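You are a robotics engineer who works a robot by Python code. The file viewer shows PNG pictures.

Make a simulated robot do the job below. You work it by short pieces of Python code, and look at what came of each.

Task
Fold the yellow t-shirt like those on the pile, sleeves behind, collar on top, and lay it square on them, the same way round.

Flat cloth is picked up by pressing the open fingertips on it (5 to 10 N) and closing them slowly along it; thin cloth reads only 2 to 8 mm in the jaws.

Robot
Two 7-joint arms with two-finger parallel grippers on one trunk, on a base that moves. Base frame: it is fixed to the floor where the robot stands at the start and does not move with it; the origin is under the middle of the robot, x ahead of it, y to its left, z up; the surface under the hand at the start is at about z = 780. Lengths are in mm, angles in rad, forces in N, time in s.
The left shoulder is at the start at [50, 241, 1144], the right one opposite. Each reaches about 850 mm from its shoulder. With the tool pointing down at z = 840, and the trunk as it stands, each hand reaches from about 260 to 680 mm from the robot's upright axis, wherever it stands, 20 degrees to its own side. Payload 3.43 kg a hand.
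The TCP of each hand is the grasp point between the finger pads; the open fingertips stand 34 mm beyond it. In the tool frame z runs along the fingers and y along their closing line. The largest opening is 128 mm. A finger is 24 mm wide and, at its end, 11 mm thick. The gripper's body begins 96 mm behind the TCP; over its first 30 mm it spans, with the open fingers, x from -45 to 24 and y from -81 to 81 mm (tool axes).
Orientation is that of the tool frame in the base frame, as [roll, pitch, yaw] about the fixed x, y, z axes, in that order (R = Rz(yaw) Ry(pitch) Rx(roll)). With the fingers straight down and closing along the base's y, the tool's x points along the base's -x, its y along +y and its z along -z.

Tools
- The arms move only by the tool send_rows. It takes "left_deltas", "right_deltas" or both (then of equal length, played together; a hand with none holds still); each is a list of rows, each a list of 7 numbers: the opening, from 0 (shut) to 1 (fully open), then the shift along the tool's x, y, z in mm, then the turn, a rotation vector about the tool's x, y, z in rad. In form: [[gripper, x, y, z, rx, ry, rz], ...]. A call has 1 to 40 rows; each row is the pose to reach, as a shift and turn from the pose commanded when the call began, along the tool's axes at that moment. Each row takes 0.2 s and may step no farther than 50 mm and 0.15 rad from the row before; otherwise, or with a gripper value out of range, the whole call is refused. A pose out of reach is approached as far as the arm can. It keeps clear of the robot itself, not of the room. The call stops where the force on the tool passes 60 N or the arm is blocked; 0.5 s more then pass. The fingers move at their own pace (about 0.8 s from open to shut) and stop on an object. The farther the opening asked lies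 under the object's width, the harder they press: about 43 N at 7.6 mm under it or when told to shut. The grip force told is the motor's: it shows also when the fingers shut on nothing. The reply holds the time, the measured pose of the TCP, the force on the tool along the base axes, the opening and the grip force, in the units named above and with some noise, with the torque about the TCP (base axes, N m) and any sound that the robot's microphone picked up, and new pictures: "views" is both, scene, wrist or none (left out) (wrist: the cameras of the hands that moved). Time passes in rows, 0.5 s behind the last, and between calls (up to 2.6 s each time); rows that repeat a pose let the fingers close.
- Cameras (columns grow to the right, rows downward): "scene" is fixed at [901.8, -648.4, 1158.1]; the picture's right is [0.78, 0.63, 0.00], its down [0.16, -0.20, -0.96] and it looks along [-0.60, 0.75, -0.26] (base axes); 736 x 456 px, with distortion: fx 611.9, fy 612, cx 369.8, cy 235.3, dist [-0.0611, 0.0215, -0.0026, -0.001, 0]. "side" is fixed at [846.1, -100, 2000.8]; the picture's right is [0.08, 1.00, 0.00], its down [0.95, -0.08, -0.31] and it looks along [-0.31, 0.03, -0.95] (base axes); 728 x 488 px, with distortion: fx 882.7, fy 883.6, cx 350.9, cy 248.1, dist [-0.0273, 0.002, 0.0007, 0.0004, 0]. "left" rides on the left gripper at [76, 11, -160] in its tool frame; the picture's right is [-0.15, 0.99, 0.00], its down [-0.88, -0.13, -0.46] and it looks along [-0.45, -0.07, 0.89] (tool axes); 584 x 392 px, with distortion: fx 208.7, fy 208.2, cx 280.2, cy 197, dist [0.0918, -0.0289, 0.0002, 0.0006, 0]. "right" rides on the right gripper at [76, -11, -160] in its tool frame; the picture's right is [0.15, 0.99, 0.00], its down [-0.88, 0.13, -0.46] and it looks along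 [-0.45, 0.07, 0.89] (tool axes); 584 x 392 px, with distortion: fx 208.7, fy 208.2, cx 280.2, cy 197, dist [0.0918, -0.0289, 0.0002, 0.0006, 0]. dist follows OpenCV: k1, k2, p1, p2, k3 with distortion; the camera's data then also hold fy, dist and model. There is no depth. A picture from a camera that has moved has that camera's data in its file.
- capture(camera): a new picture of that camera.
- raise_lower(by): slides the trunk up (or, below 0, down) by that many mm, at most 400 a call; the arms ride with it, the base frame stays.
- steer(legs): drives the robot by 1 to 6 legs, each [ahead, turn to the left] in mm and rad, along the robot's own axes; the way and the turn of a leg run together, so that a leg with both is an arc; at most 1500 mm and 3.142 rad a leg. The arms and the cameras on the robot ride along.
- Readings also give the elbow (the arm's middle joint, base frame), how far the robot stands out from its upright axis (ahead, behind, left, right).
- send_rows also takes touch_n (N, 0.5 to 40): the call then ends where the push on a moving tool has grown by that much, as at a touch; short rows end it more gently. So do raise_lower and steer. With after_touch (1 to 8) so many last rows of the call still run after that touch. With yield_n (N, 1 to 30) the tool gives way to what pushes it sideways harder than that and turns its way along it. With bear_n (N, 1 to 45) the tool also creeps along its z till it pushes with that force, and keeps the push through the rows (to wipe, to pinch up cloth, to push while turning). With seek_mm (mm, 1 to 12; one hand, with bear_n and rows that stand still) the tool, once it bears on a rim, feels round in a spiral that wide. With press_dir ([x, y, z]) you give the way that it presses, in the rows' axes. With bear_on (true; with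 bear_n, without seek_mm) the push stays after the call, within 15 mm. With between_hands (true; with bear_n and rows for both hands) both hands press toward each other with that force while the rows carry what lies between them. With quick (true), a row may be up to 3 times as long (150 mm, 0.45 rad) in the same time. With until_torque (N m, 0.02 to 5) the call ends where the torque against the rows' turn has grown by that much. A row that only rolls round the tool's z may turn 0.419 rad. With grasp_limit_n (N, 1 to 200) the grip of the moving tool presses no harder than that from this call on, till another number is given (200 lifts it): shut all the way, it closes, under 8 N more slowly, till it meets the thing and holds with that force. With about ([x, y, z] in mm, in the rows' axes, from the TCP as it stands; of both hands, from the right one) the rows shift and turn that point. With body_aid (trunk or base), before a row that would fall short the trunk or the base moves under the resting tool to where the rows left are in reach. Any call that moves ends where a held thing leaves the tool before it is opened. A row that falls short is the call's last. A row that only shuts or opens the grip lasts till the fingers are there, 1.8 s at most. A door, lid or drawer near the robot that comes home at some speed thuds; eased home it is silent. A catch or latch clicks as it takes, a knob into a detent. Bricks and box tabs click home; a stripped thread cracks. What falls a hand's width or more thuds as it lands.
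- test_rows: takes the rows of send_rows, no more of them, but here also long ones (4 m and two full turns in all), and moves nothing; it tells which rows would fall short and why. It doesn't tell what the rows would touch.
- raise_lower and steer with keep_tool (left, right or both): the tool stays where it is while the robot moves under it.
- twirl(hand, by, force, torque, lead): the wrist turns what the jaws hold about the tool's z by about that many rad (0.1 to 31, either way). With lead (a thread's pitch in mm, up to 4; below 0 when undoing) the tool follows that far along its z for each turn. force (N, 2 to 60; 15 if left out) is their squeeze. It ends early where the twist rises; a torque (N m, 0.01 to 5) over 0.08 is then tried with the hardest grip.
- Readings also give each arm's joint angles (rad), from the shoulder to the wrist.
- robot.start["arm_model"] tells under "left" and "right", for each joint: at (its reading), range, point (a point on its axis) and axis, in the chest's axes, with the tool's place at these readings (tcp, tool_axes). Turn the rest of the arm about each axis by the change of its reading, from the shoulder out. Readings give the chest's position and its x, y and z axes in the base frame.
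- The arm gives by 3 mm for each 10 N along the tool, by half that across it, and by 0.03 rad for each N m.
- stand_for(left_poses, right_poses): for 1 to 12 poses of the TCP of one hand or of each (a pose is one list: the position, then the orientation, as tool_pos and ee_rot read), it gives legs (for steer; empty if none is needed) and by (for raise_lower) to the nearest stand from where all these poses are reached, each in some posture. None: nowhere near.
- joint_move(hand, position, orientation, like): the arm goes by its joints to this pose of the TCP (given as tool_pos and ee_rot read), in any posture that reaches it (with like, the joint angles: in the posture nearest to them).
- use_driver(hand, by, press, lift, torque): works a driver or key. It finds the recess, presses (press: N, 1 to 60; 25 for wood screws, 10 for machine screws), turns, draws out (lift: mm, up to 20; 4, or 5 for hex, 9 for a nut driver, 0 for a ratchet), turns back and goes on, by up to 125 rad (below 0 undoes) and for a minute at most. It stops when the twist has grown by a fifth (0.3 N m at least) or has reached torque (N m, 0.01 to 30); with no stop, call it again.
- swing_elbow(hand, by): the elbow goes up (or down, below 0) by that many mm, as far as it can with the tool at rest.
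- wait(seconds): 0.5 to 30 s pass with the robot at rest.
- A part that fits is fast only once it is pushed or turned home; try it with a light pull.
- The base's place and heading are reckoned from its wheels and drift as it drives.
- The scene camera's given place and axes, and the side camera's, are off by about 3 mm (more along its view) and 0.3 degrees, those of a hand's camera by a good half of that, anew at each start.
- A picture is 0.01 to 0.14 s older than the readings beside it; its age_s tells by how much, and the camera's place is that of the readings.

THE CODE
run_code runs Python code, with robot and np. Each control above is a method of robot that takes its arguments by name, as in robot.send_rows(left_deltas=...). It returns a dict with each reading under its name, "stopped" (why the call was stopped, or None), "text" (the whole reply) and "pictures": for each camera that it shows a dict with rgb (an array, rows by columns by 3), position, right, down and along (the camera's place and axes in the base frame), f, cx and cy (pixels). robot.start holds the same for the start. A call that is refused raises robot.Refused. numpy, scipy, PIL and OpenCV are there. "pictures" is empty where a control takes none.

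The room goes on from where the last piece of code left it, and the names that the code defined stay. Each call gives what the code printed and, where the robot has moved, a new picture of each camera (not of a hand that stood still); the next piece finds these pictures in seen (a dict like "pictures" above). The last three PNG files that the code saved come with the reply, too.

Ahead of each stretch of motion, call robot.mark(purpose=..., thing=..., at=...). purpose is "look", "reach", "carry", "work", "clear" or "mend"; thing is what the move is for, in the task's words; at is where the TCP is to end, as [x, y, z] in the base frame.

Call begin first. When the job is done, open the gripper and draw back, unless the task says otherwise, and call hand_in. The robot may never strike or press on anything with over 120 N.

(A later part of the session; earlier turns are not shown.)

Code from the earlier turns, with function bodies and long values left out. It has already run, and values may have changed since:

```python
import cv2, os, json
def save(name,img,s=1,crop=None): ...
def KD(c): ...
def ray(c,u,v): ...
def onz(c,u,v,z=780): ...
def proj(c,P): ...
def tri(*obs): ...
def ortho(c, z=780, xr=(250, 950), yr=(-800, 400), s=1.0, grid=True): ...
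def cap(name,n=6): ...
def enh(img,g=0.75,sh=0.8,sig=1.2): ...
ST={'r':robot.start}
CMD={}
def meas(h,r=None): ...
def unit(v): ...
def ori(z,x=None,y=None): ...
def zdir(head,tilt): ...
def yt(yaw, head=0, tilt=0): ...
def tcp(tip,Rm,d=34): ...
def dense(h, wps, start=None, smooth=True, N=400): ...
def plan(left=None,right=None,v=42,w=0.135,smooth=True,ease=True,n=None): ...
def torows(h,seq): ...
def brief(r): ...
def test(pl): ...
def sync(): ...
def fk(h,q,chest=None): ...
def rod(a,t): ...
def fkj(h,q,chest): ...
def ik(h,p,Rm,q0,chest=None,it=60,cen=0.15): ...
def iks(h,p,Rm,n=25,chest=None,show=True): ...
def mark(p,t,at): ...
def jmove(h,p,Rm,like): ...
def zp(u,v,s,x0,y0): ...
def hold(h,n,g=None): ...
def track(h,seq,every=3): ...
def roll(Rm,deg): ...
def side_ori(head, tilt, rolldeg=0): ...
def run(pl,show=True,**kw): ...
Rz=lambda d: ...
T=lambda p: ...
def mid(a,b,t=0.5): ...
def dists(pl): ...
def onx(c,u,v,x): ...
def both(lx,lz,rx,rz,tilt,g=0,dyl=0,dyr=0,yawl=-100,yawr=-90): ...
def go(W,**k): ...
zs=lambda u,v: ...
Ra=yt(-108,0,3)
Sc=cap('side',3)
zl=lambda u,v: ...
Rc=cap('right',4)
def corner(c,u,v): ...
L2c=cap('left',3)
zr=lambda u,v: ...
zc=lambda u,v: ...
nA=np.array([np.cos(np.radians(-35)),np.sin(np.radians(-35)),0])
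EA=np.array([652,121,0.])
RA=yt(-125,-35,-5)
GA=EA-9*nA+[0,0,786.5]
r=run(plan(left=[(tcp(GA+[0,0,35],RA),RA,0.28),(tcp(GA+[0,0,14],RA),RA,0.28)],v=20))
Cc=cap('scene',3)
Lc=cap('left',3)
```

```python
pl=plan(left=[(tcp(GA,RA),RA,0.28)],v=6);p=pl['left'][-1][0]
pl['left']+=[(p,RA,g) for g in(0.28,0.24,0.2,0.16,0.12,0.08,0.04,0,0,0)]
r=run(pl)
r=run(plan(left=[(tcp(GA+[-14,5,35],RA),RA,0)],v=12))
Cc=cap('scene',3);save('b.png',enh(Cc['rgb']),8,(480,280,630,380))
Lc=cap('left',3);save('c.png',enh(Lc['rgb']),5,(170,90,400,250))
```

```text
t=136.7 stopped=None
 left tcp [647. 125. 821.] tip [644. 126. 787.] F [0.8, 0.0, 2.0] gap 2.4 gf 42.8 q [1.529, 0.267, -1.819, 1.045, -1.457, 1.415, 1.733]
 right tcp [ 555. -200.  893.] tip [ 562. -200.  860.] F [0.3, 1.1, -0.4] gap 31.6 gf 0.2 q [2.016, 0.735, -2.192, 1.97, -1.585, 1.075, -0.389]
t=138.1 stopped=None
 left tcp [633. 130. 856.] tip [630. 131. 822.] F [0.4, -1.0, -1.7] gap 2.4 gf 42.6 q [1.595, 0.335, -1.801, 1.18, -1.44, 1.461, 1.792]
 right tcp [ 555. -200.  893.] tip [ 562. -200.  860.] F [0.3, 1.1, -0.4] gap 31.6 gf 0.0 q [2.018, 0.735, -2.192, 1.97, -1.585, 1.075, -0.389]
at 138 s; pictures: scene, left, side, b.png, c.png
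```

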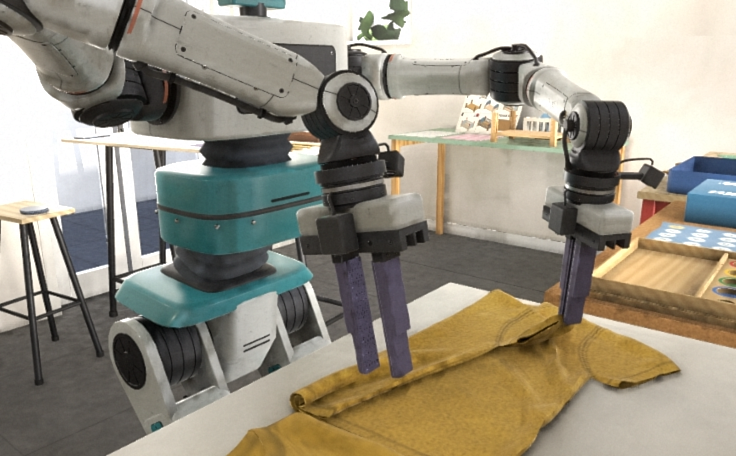

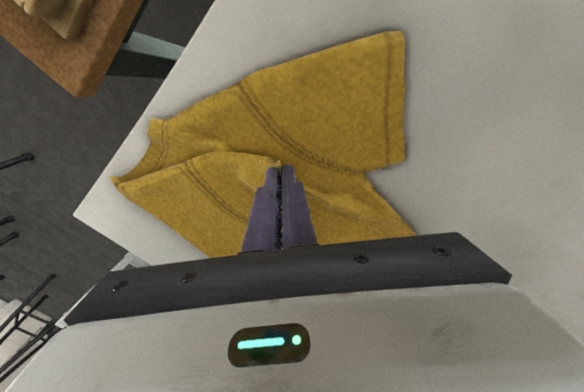

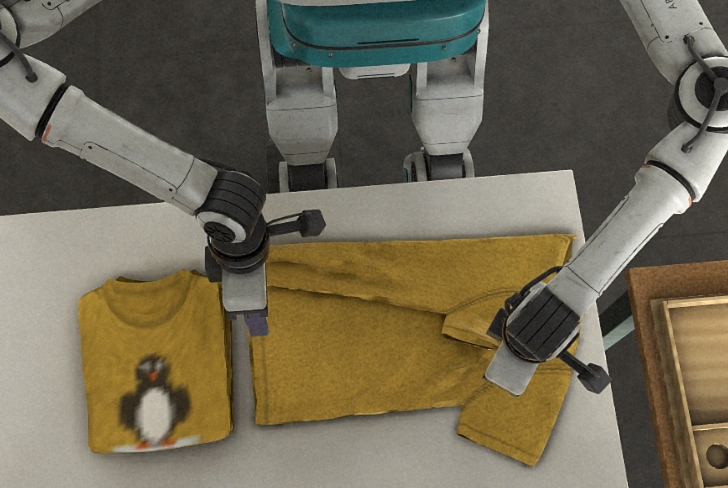

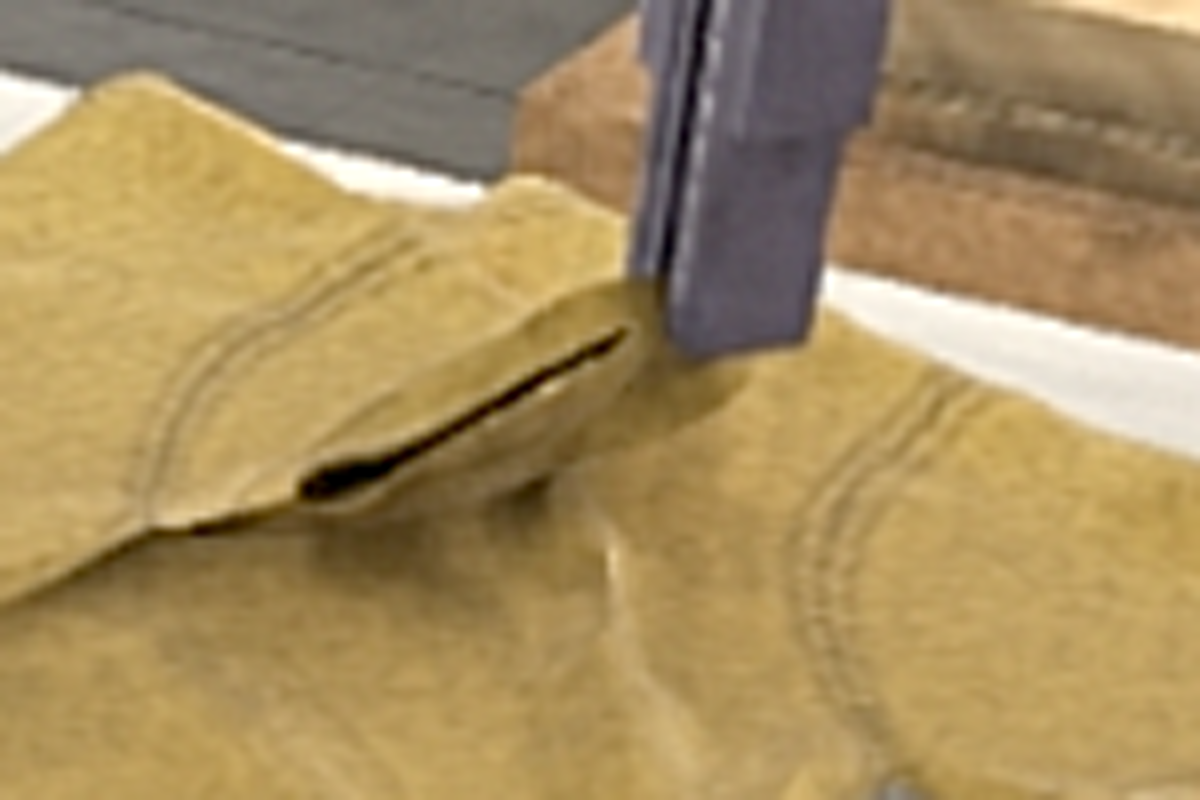

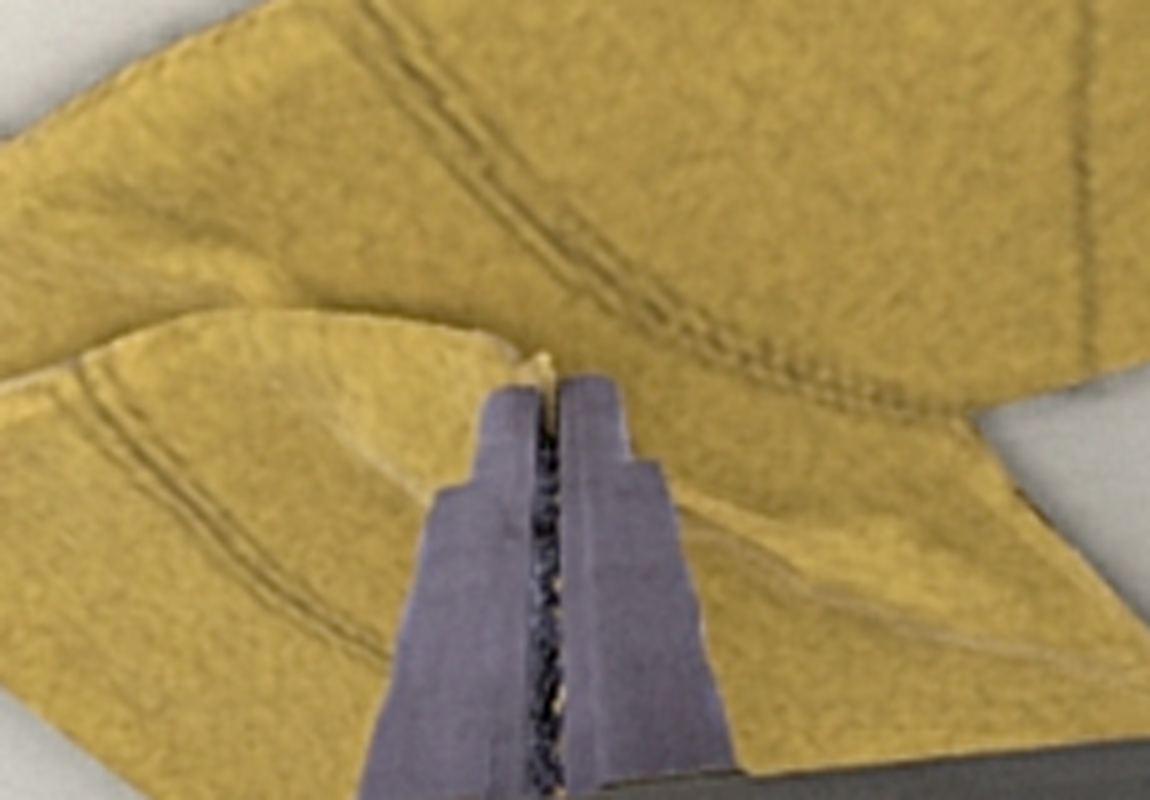

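```python
RB=yt(-90,0,-5);GB=np.array([490,-204,786.5])
mark('mend','hem corner of the yellow t-shirt',tcp(GB,RB))
r=run(plan(right=[(tcp(GB+[6,0,40],RB),RB,0.22),(tcp(GB+[0,0,14],RB),RB,0.22)],v=20))
Cc=cap('scene',3);save('b.png',enh(Cc['rgb']),10,(275,350,385,435))
Rc=cap('right',3);save('c.png',enh(Rc['rgb']),6,(190,100,390,240))
```

```text
t=140.0 stopped=None
 left tcp [633. 130. 855.] tip [631. 131. 822.] F [0.5, -0.9, -1.6] gap 2.4 gf 42.7 q [1.595, 0.335, -1.801, 1.178, -1.44, 1.461, 1.792]
 right tcp [ 493. -204.  834.] tip [ 490. -204.  800.] F [-0.4, 0.9, 0.8] gap 28.6 gf 0.1 q [1.868, 0.714, -2.199, 1.909, -1.407, 1.138, -0.504]
at 140 s; pictures: scene, right, side, b.png, c.png
```

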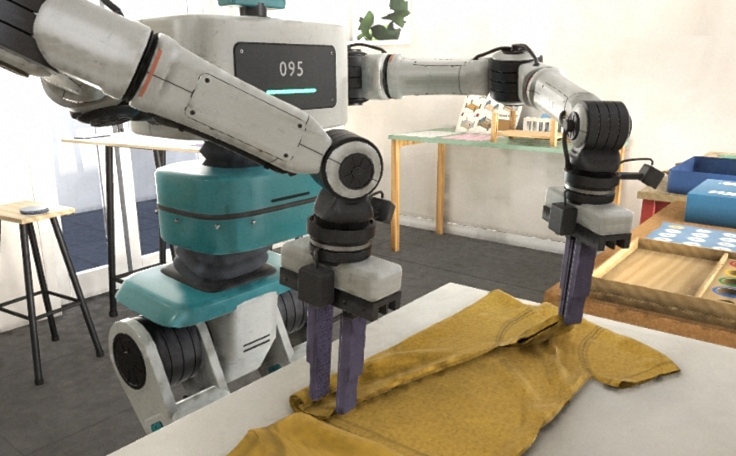

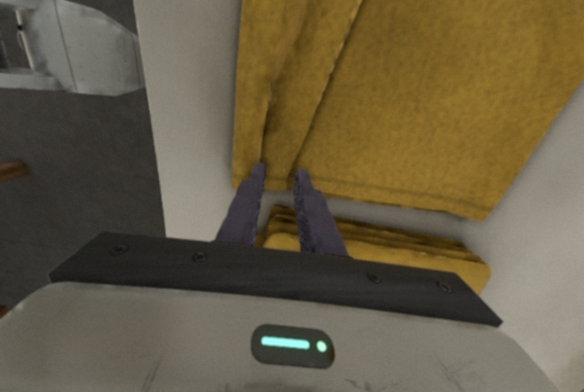

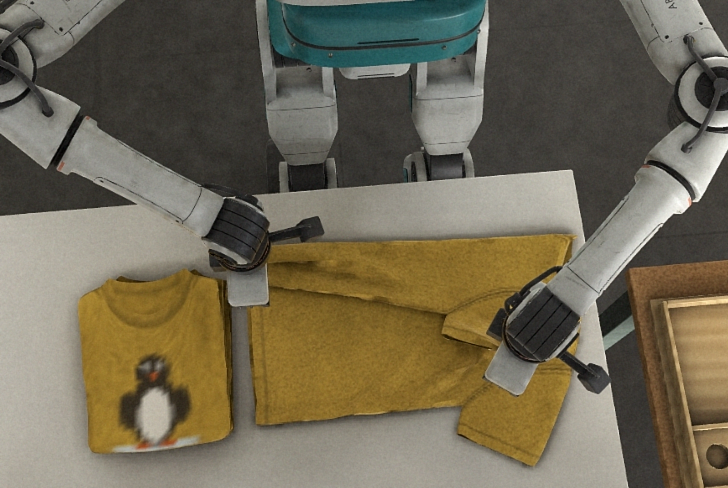

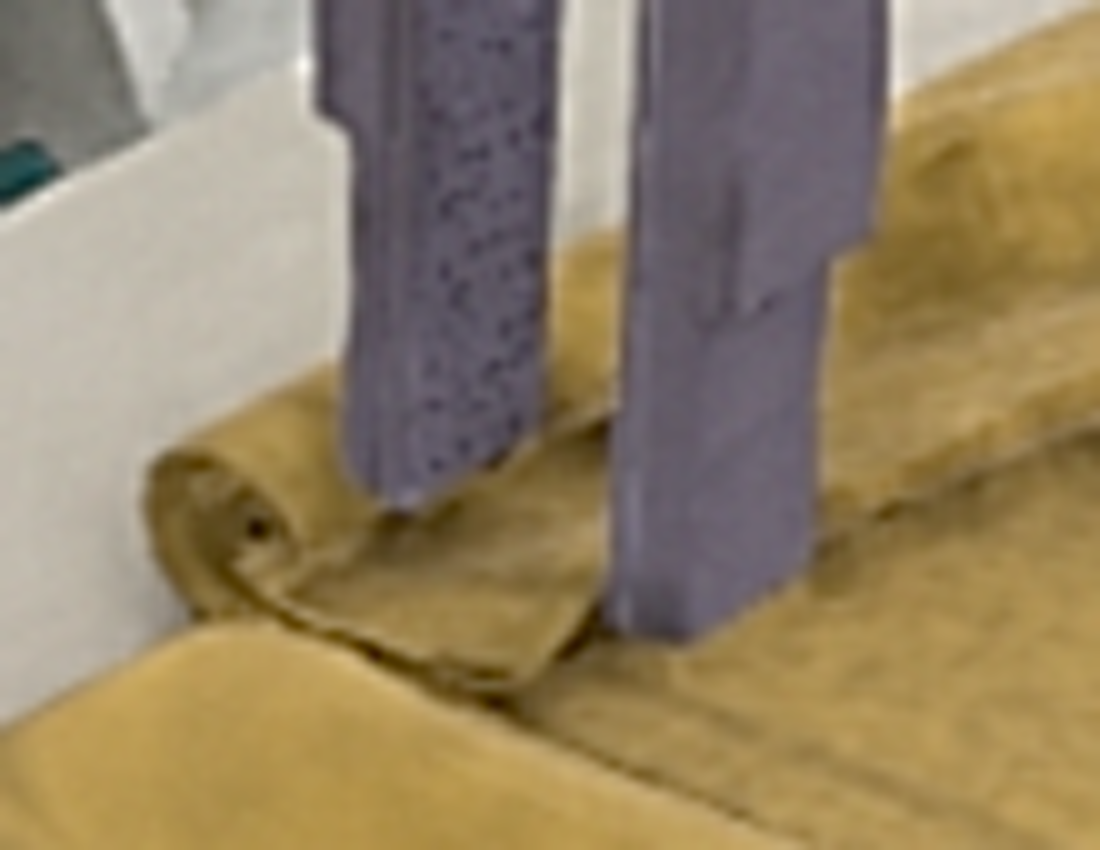

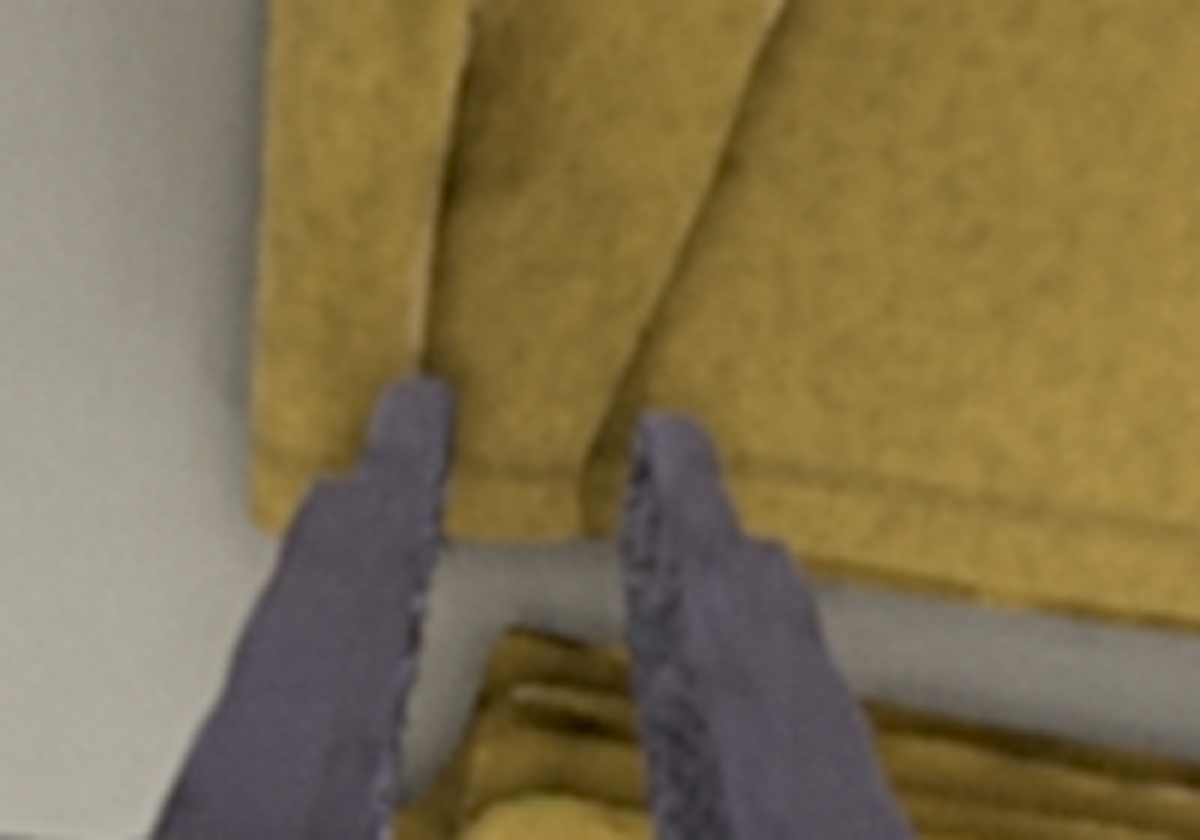

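```python
GB=np.array([489,-205,786.5])
pl=plan(right=[(tcp(GB,RB),RB,0.22)],v=6);p=pl['right'][-1][0]
pl['right']+=[(p,RB,g) for g in(0.22,0.18,0.14,0.1,0.06,0.02,0,0,0)]
r=run(pl)
r=run(plan(right=[(tcp(GB+[-2,0,35],RB),RB,0)],v=12))
Cc=cap('scene',3);save('b.png',enh(Cc['rgb']),10,(275,350,385,435))
Rc=cap('right',3);save('c.png',enh(Rc['rgb']),6,(190,100,390,240))
```

```text
t=144.5 stopped=None
 left tcp [633. 130. 855.] tip [631. 131. 821.] F [0.5, -0.9, -1.7] gap 2.4 gf 42.7 q [1.595, 0.335, -1.801, 1.178, -1.44, 1.461, 1.792]
 right tcp [ 492. -205.  821.] tip [ 489. -205.  787.] F [-0.7, 0.4, -0.1] gap 2.5 gf 42.8 q [1.838, 0.709, -2.206, 1.899, -1.428, 1.119, -0.503]
t=145.7 stopped=None
 left tcp [633. 130. 855.] tip [631. 131. 822.] F [0.5, -0.9, -1.6] gap 2.4 gf 43.0 q [1.595, 0.335, -1.801, 1.178, -1.44, 1.461, 1.792]
 right tcp [ 490. -205.  856.] tip [ 486. -205.  822.] F [-0.2, 0.8, -1.4] gap 2.5 gf 42.8 q [1.906, 0.74, -2.169, 1.936, -1.375, 1.189, -0.51]
at 146 s; pictures: scene, right, side, b.png, c.png
```

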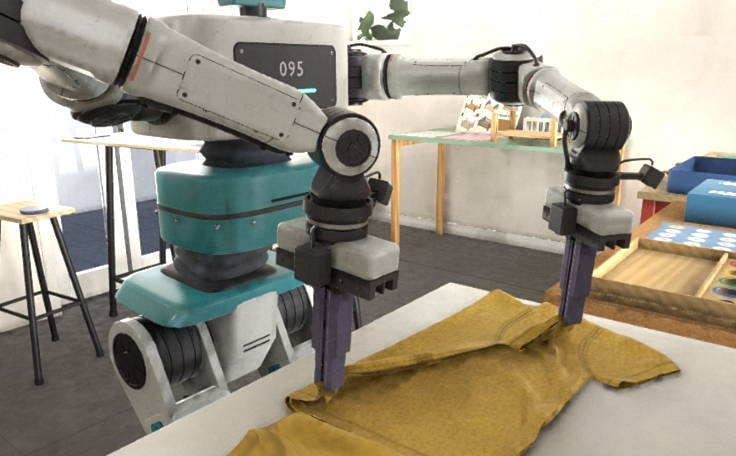

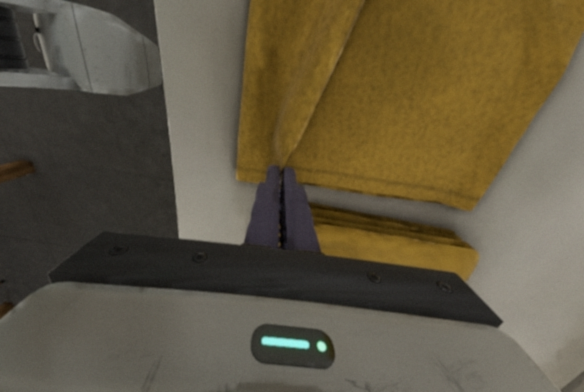

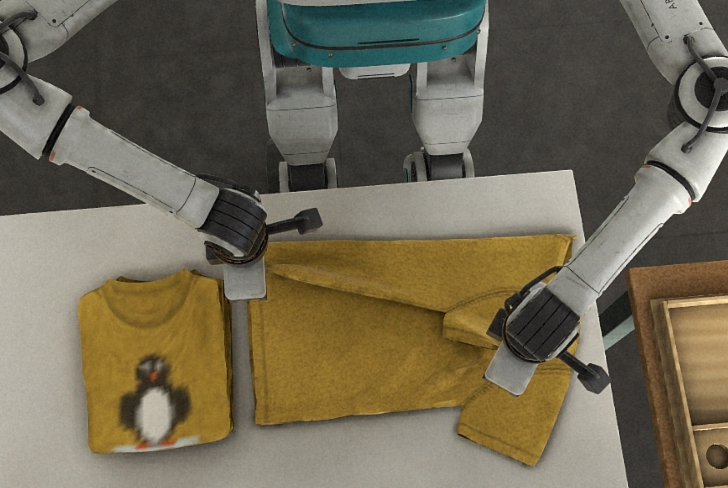

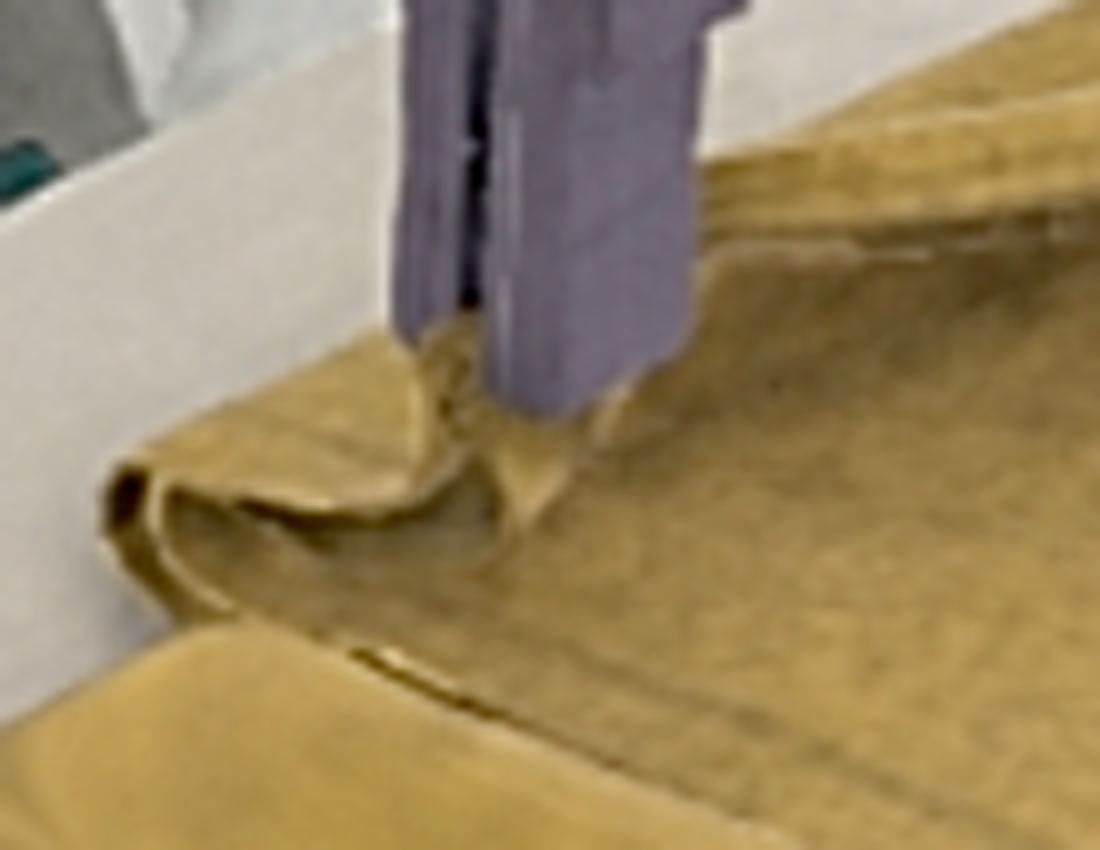

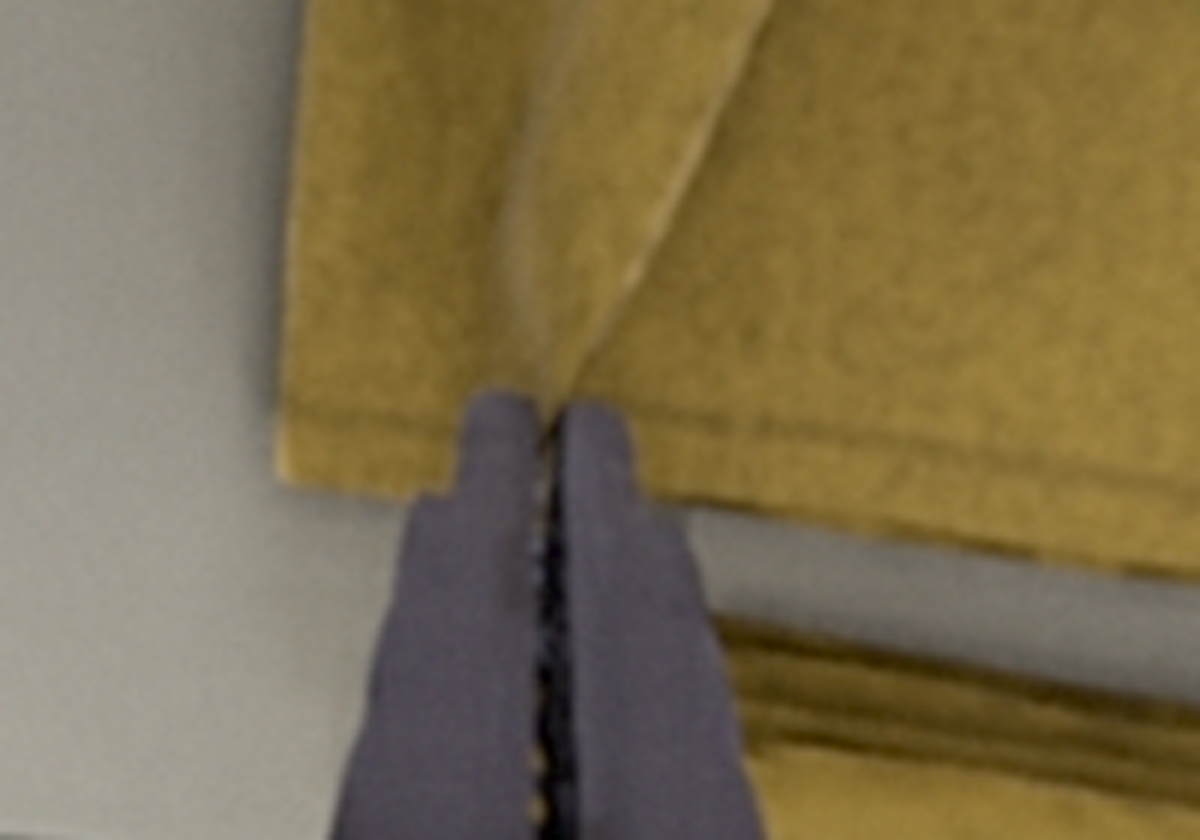

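```python
def two(l,rr,tl=0,tr=0,yl=-120,yr=-90,g=0,hl=-25,hr=0):
    A_=yt(yl,hl,tl);B_=yt(yr,hr,tr);return (tcp(l,A_),A_,g),(tcp(rr,B_),B_,g)
W=[two([560,132,912],[468,-205,848],-3,-3),two([470,134,945],[432,-205,858],0,0),two([385,136,925],[395,-205,845],-5,-3),
   two([460,135,918],[430,-205,848],-8,-8),two([525,134,858],[462,-205,828],-14,-14),two([552,134,802],[478,-205,799],-20,-20)]
pl=go(W,v=18,w=0.1);dists(pl);t=test(pl)
if 'every row' in t['text']:
    mark('mend','yellow t-shirt',W[-1][0][0])
    r=run(pl)
    Sc=cap('side',3);save('a.png',enh(ortho(Sc,z=788,xr=(350,820),yr=(-300,320),s=2)))
    Cc=cap('scene',3);save('b.png',enh(Cc['rgb']),3,(220,230,640,456))
```

```text
[364, 362, 360, 359, 358, 356, 355, 354, 354, 353, 353, 353, 352, 351, 351, 351, 351, 350, 350, 349, 349, 348, 348, 348, 347, 347, 346, 346, 346, 347, 347, 347]
32 rows: every row is in reach
t=152.8 stopped=None
 left tcp [562. 129. 834.] tip [552. 134. 802.] F [0.4, -0.4, -0.3] gap 2.4 gf 42.3 q [1.555, 0.293, -1.847, 1.208, -1.332, 1.616, 1.939]
 right tcp [ 490. -205.  831.] tip [ 478. -205.  799.] F [0.1, -0.1, 0.3] gap 2.5 gf 43.3 q [1.77, 0.628, -2.145, 1.651, -1.148, 1.325, -0.73]
at 153 s; pictures: scene, right, left, side, a.png, b.png
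```

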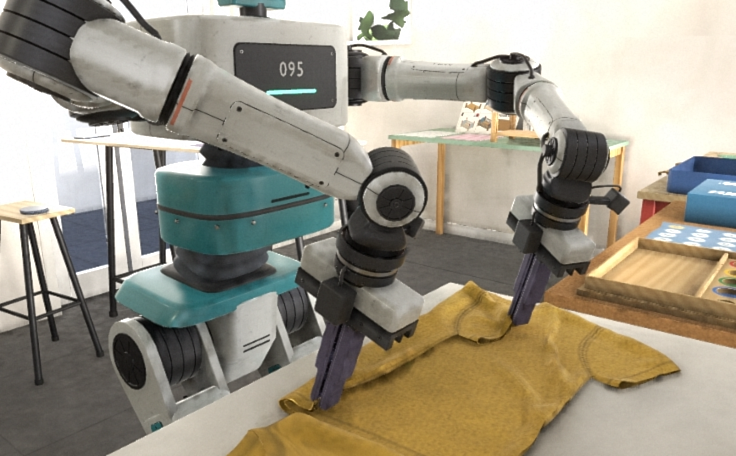

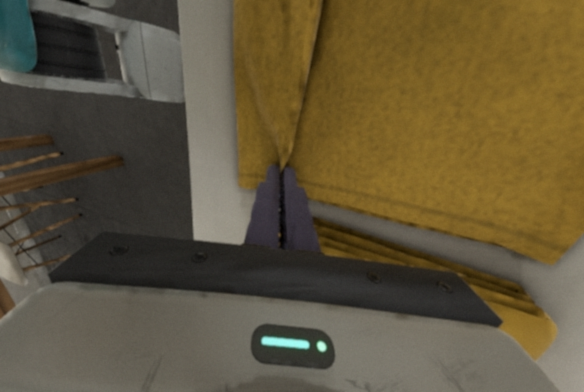

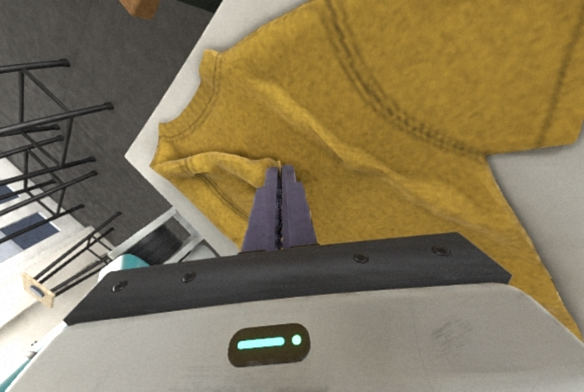

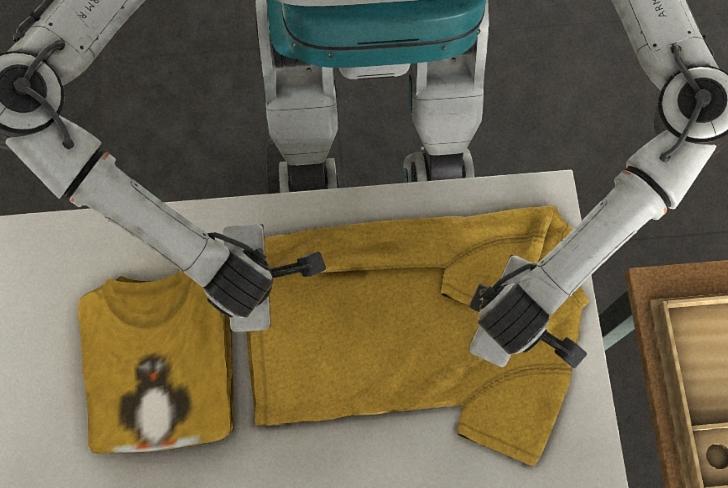

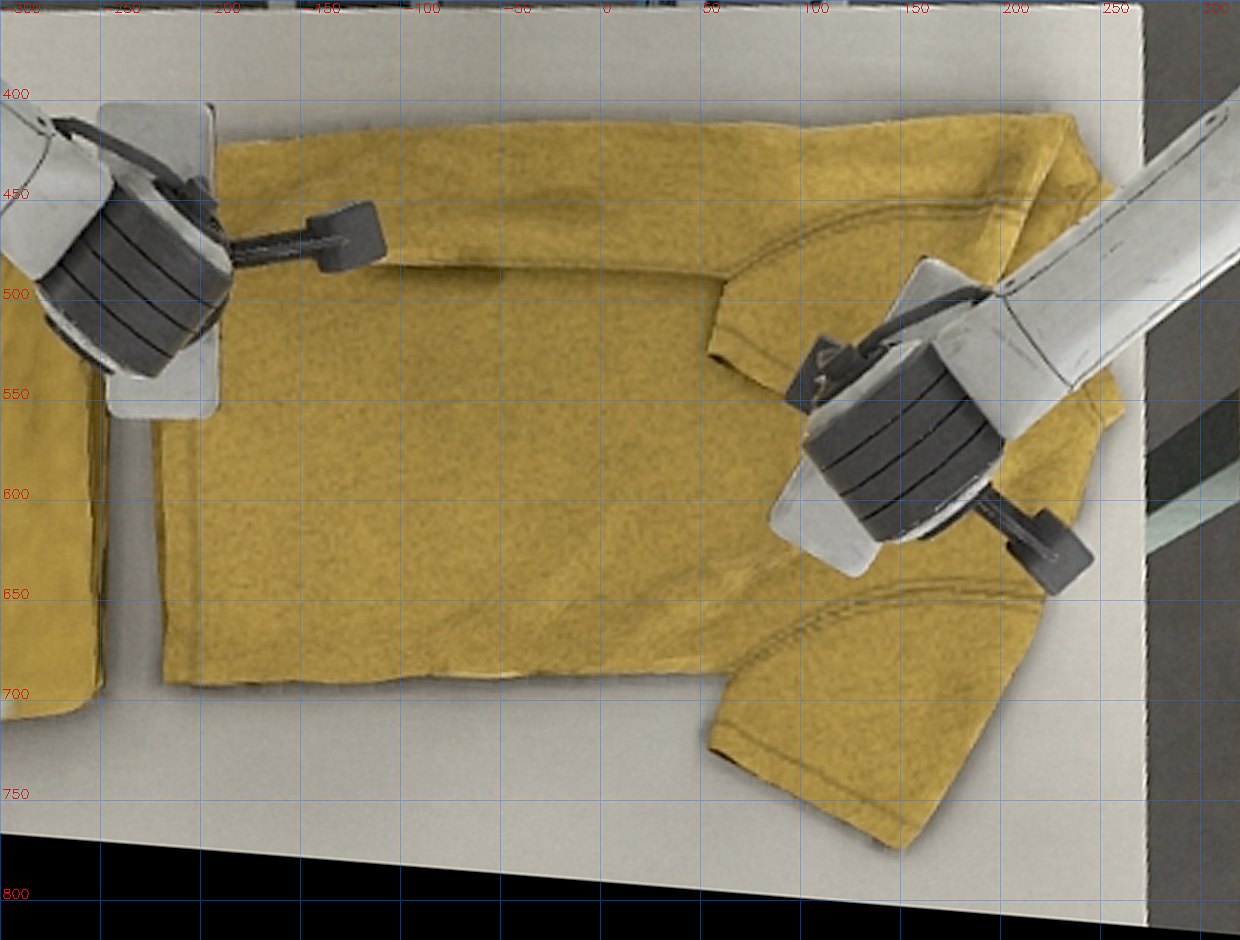

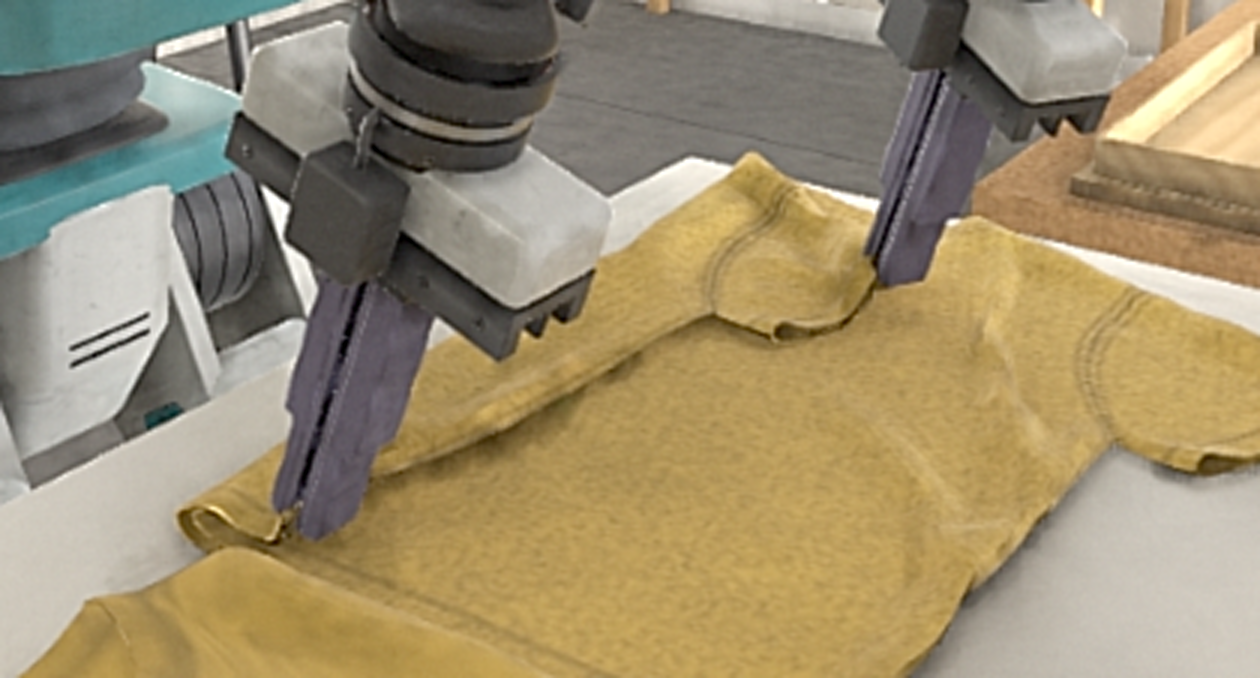

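```python
pl={h:[(CMD[h][0],CMD[h][1],g) for g in(0.07,0.14,0.14)] for h in('left','right')}
for h in pl:
    p,Rm,_=CMD[h];pl[h]+=[(p-d_*Rm[:,2]+[e_,0,0],Rm,0.14) for d_,e_ in((8,2),(22,6),(42,12))]
mark('clear','yellow t-shirt',pl['left'][-1][0])
r=run(pl,show=False)
def hv(a): return np.array([np.cos(np.radians(a)),np.sin(np.radians(a)),0])
RA=yt(-55,-55,18);RB=yt(-90,0,0)
# lowest edge of the leaning fingertip is 11.4 mm toward heading 125 and 3.7 mm under its middle
GA=np.array([764,152,785.2])-9*hv(35)+3*hv(-55);GB=np.array([683,-205,781.5])
wL=[(tcp([680,140,850],mid(CMD['left'][1],RA,0.6)),mid(CMD['left'][1],RA,0.6),0.25),(tcp(GA+[0,0,16],RA),RA,0.3)]
wR=[(tcp([620,-205,850],RB),RB,0.25),(tcp(GB+[0,0,16],RB),RB,0.28)]
pl=plan(left=wL,right=wR,v=25,w=0.13);track('left',pl['left'],5);t=test(pl)
if 'every row' in t['text']:
    mark('reach','far side of the yellow t-shirt',tcp(GA,RA))
    r=run(pl)
    Sc=cap('side',3);save('a.png',enh(ortho(Sc,z=788,xr=(350,820),yr=(-300,320),s=2)))
    Lc=cap('left',3);save('b.png',enh(Lc['rgb']),5,(170,90,400,250))
    Rc=cap('right',3);save('c.png',enh(Rc['rgb']),5,(170,90,400,250))
```

```text
left 0 [ 1.61  0.24 -1.82  1.05 -1.28  1.68  1.89] 0.0 elb [ 444.  295. 1152.] wr [ 666.   99. 1099.]
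  left 5 [ 1.6   0.34 -1.75  0.92 -1.26  1.46  2.23] 0.0 elb [ 437.  325. 1149.] wr [ 698.  179. 1116.]
  left 10 [ 1.47  0.33 -1.69  0.78 -1.37  1.12  2.58] 0.0 elb [ 436.  323. 1110.] wr [ 711.  213. 1058.]
11 rows: every row is in reach
t=158.0 stopped=None
 left tcp [753. 153. 834.] tip [759. 145. 801.] F [0.2, 1.0, 1.1] gap 37.4 gf 0.0 q [1.482, 0.335, -1.731, 0.784, -1.332, 1.108, 2.578]
 right tcp [ 683. -205.  831.] tip [ 683. -205.  797.] F [-1.2, 0.3, 0.1] gap 35.0 gf 0.1 q [1.656, 0.377, -2.054, 1.014, -1.248, 1.237, -1.011]
at 158 s; pictures: scene, right, left, side, a.png, b.png, c.png
```

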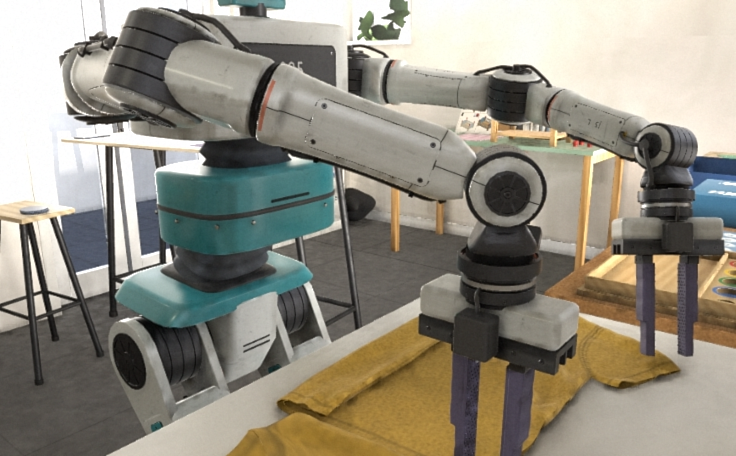

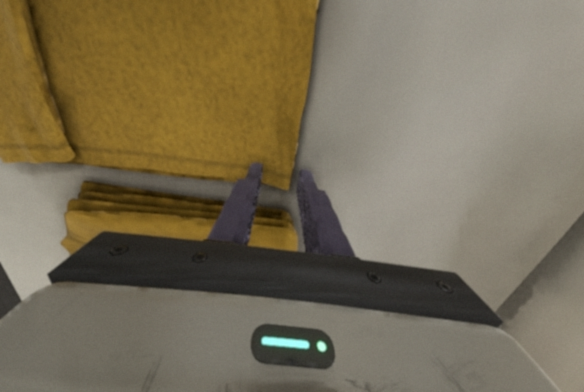

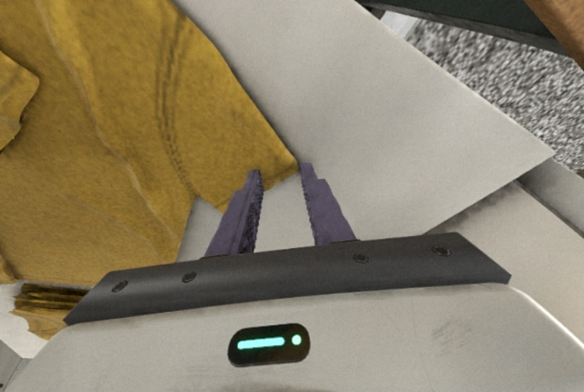

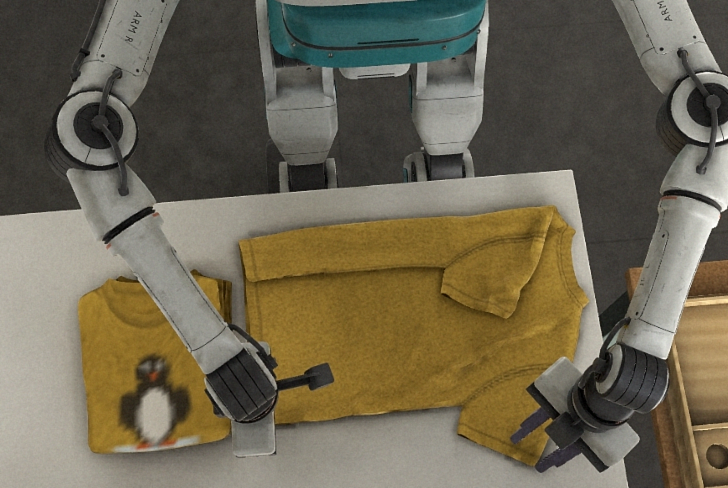

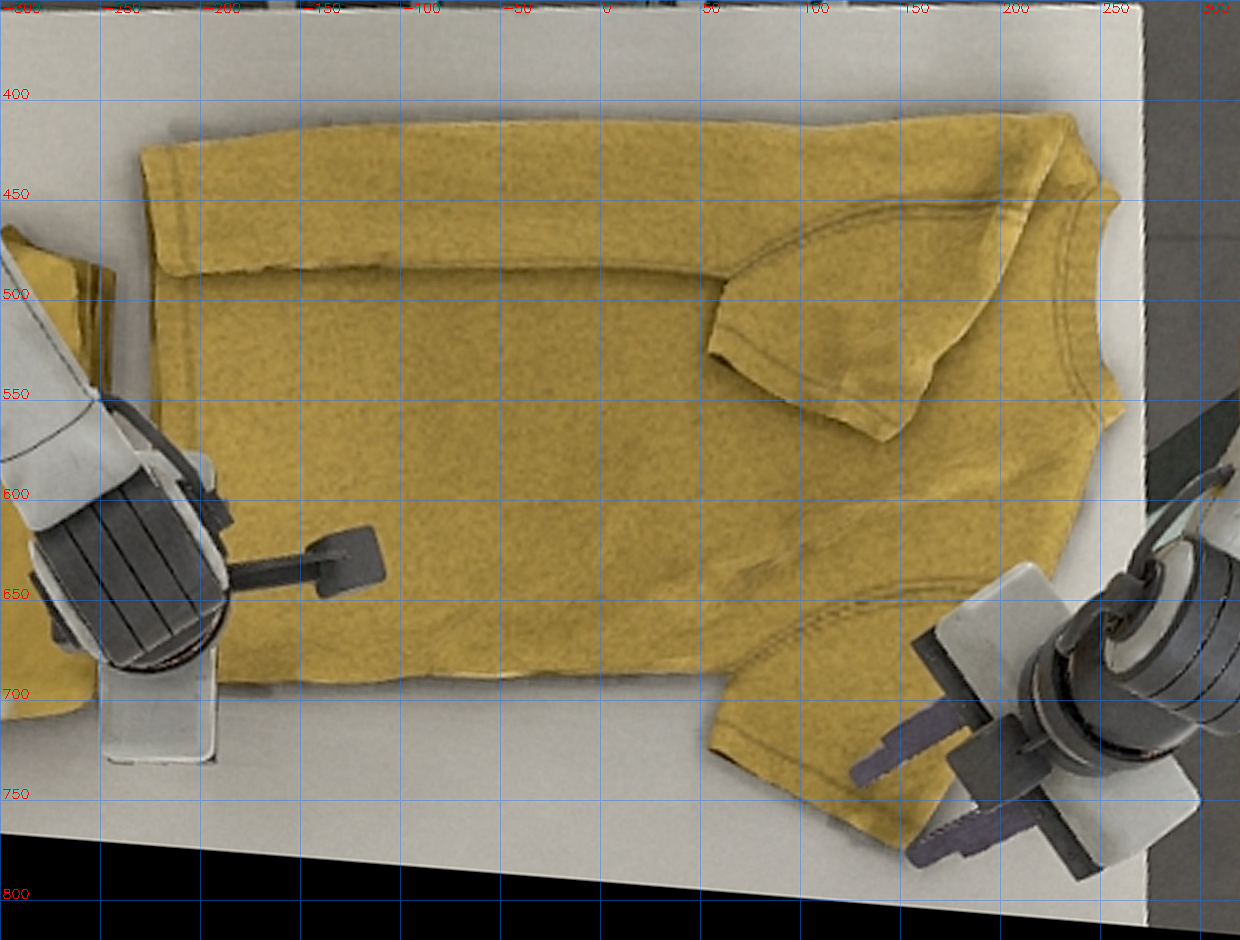

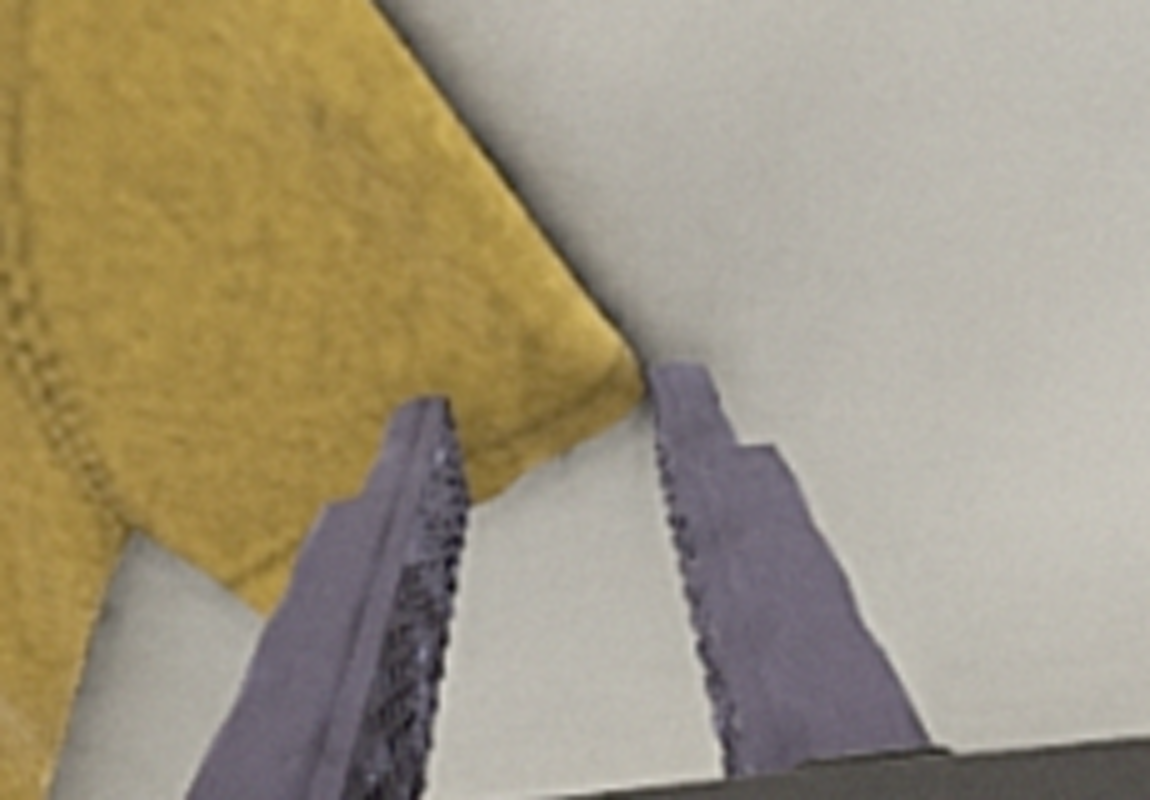

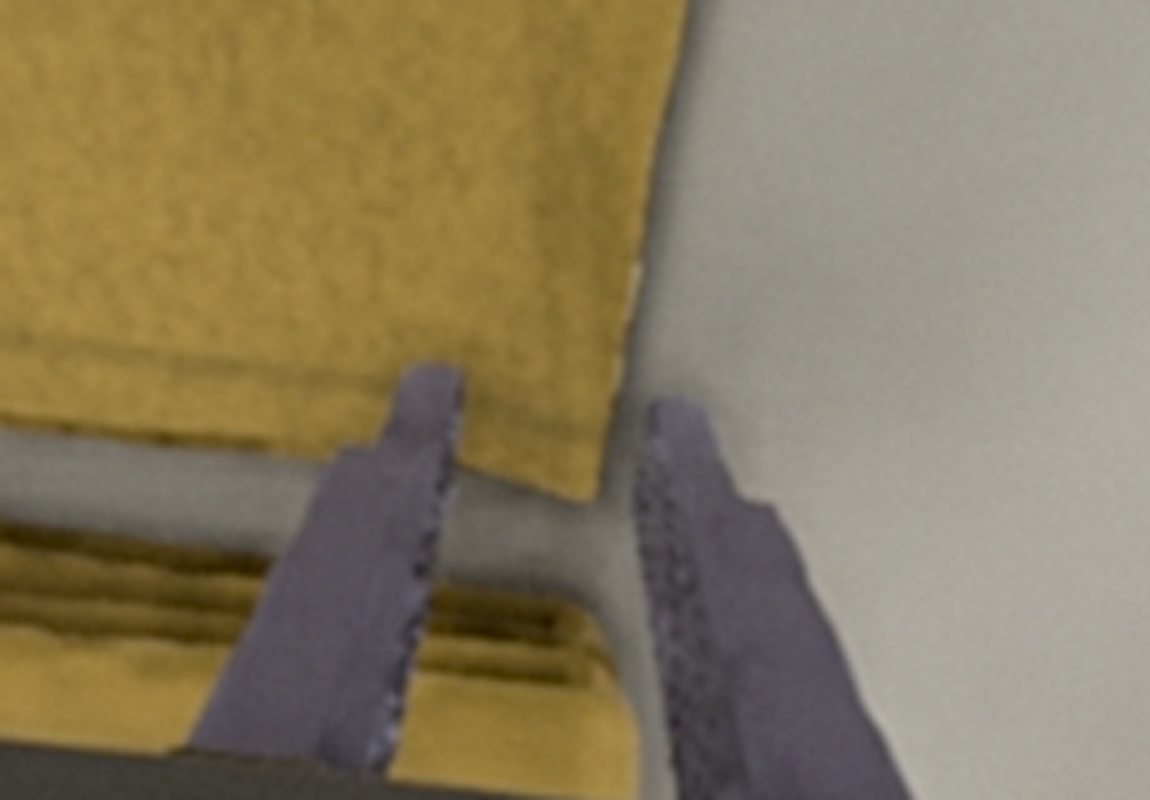

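```python
cB=onz(Lc,*zp(645,392,5,170,90),786);hBc=onz(Rc,*zp(597,502,5,170,90),788);print(cB,hBc)
GA=np.array([cB[0],cB[1],785.0])-12*hv(35)+5*hv(125);print(GA)
pl=plan(left=[(tcp(GA+[0,0,8],RA),RA,0.3),(tcp(GA,RA),RA,0.3)],right=[(tcp(GB+[0,0,8],RB),RB,0.28),(tcp(GB,RB),RB,0.28)],v=5)
r=run(pl)
```

```text
[777.75999486 152.98044516 786.        ] [ 694.13268647 -221.18268848  788.        ]
[765.06228815 150.19328814 785.        ]
t=159.5 stopped=None
 left tcp [759. 159. 818.] tip [765. 150. 786.] F [1.3, 1.4, 5.4] gap 37.4 gf 0.0 q [1.447, 0.298, -1.719, 0.688, -1.319, 1.101, 2.51]
 right tcp [ 683. -206.  817.] tip [ 683. -205.  783.] F [-0.9, -0.2, 2.6] gap 35.0 gf 0.1 q [1.628, 0.37, -2.058, 0.995, -1.257, 1.216, -1.018]
at 160 s; pictures: scene, right, left, side
```

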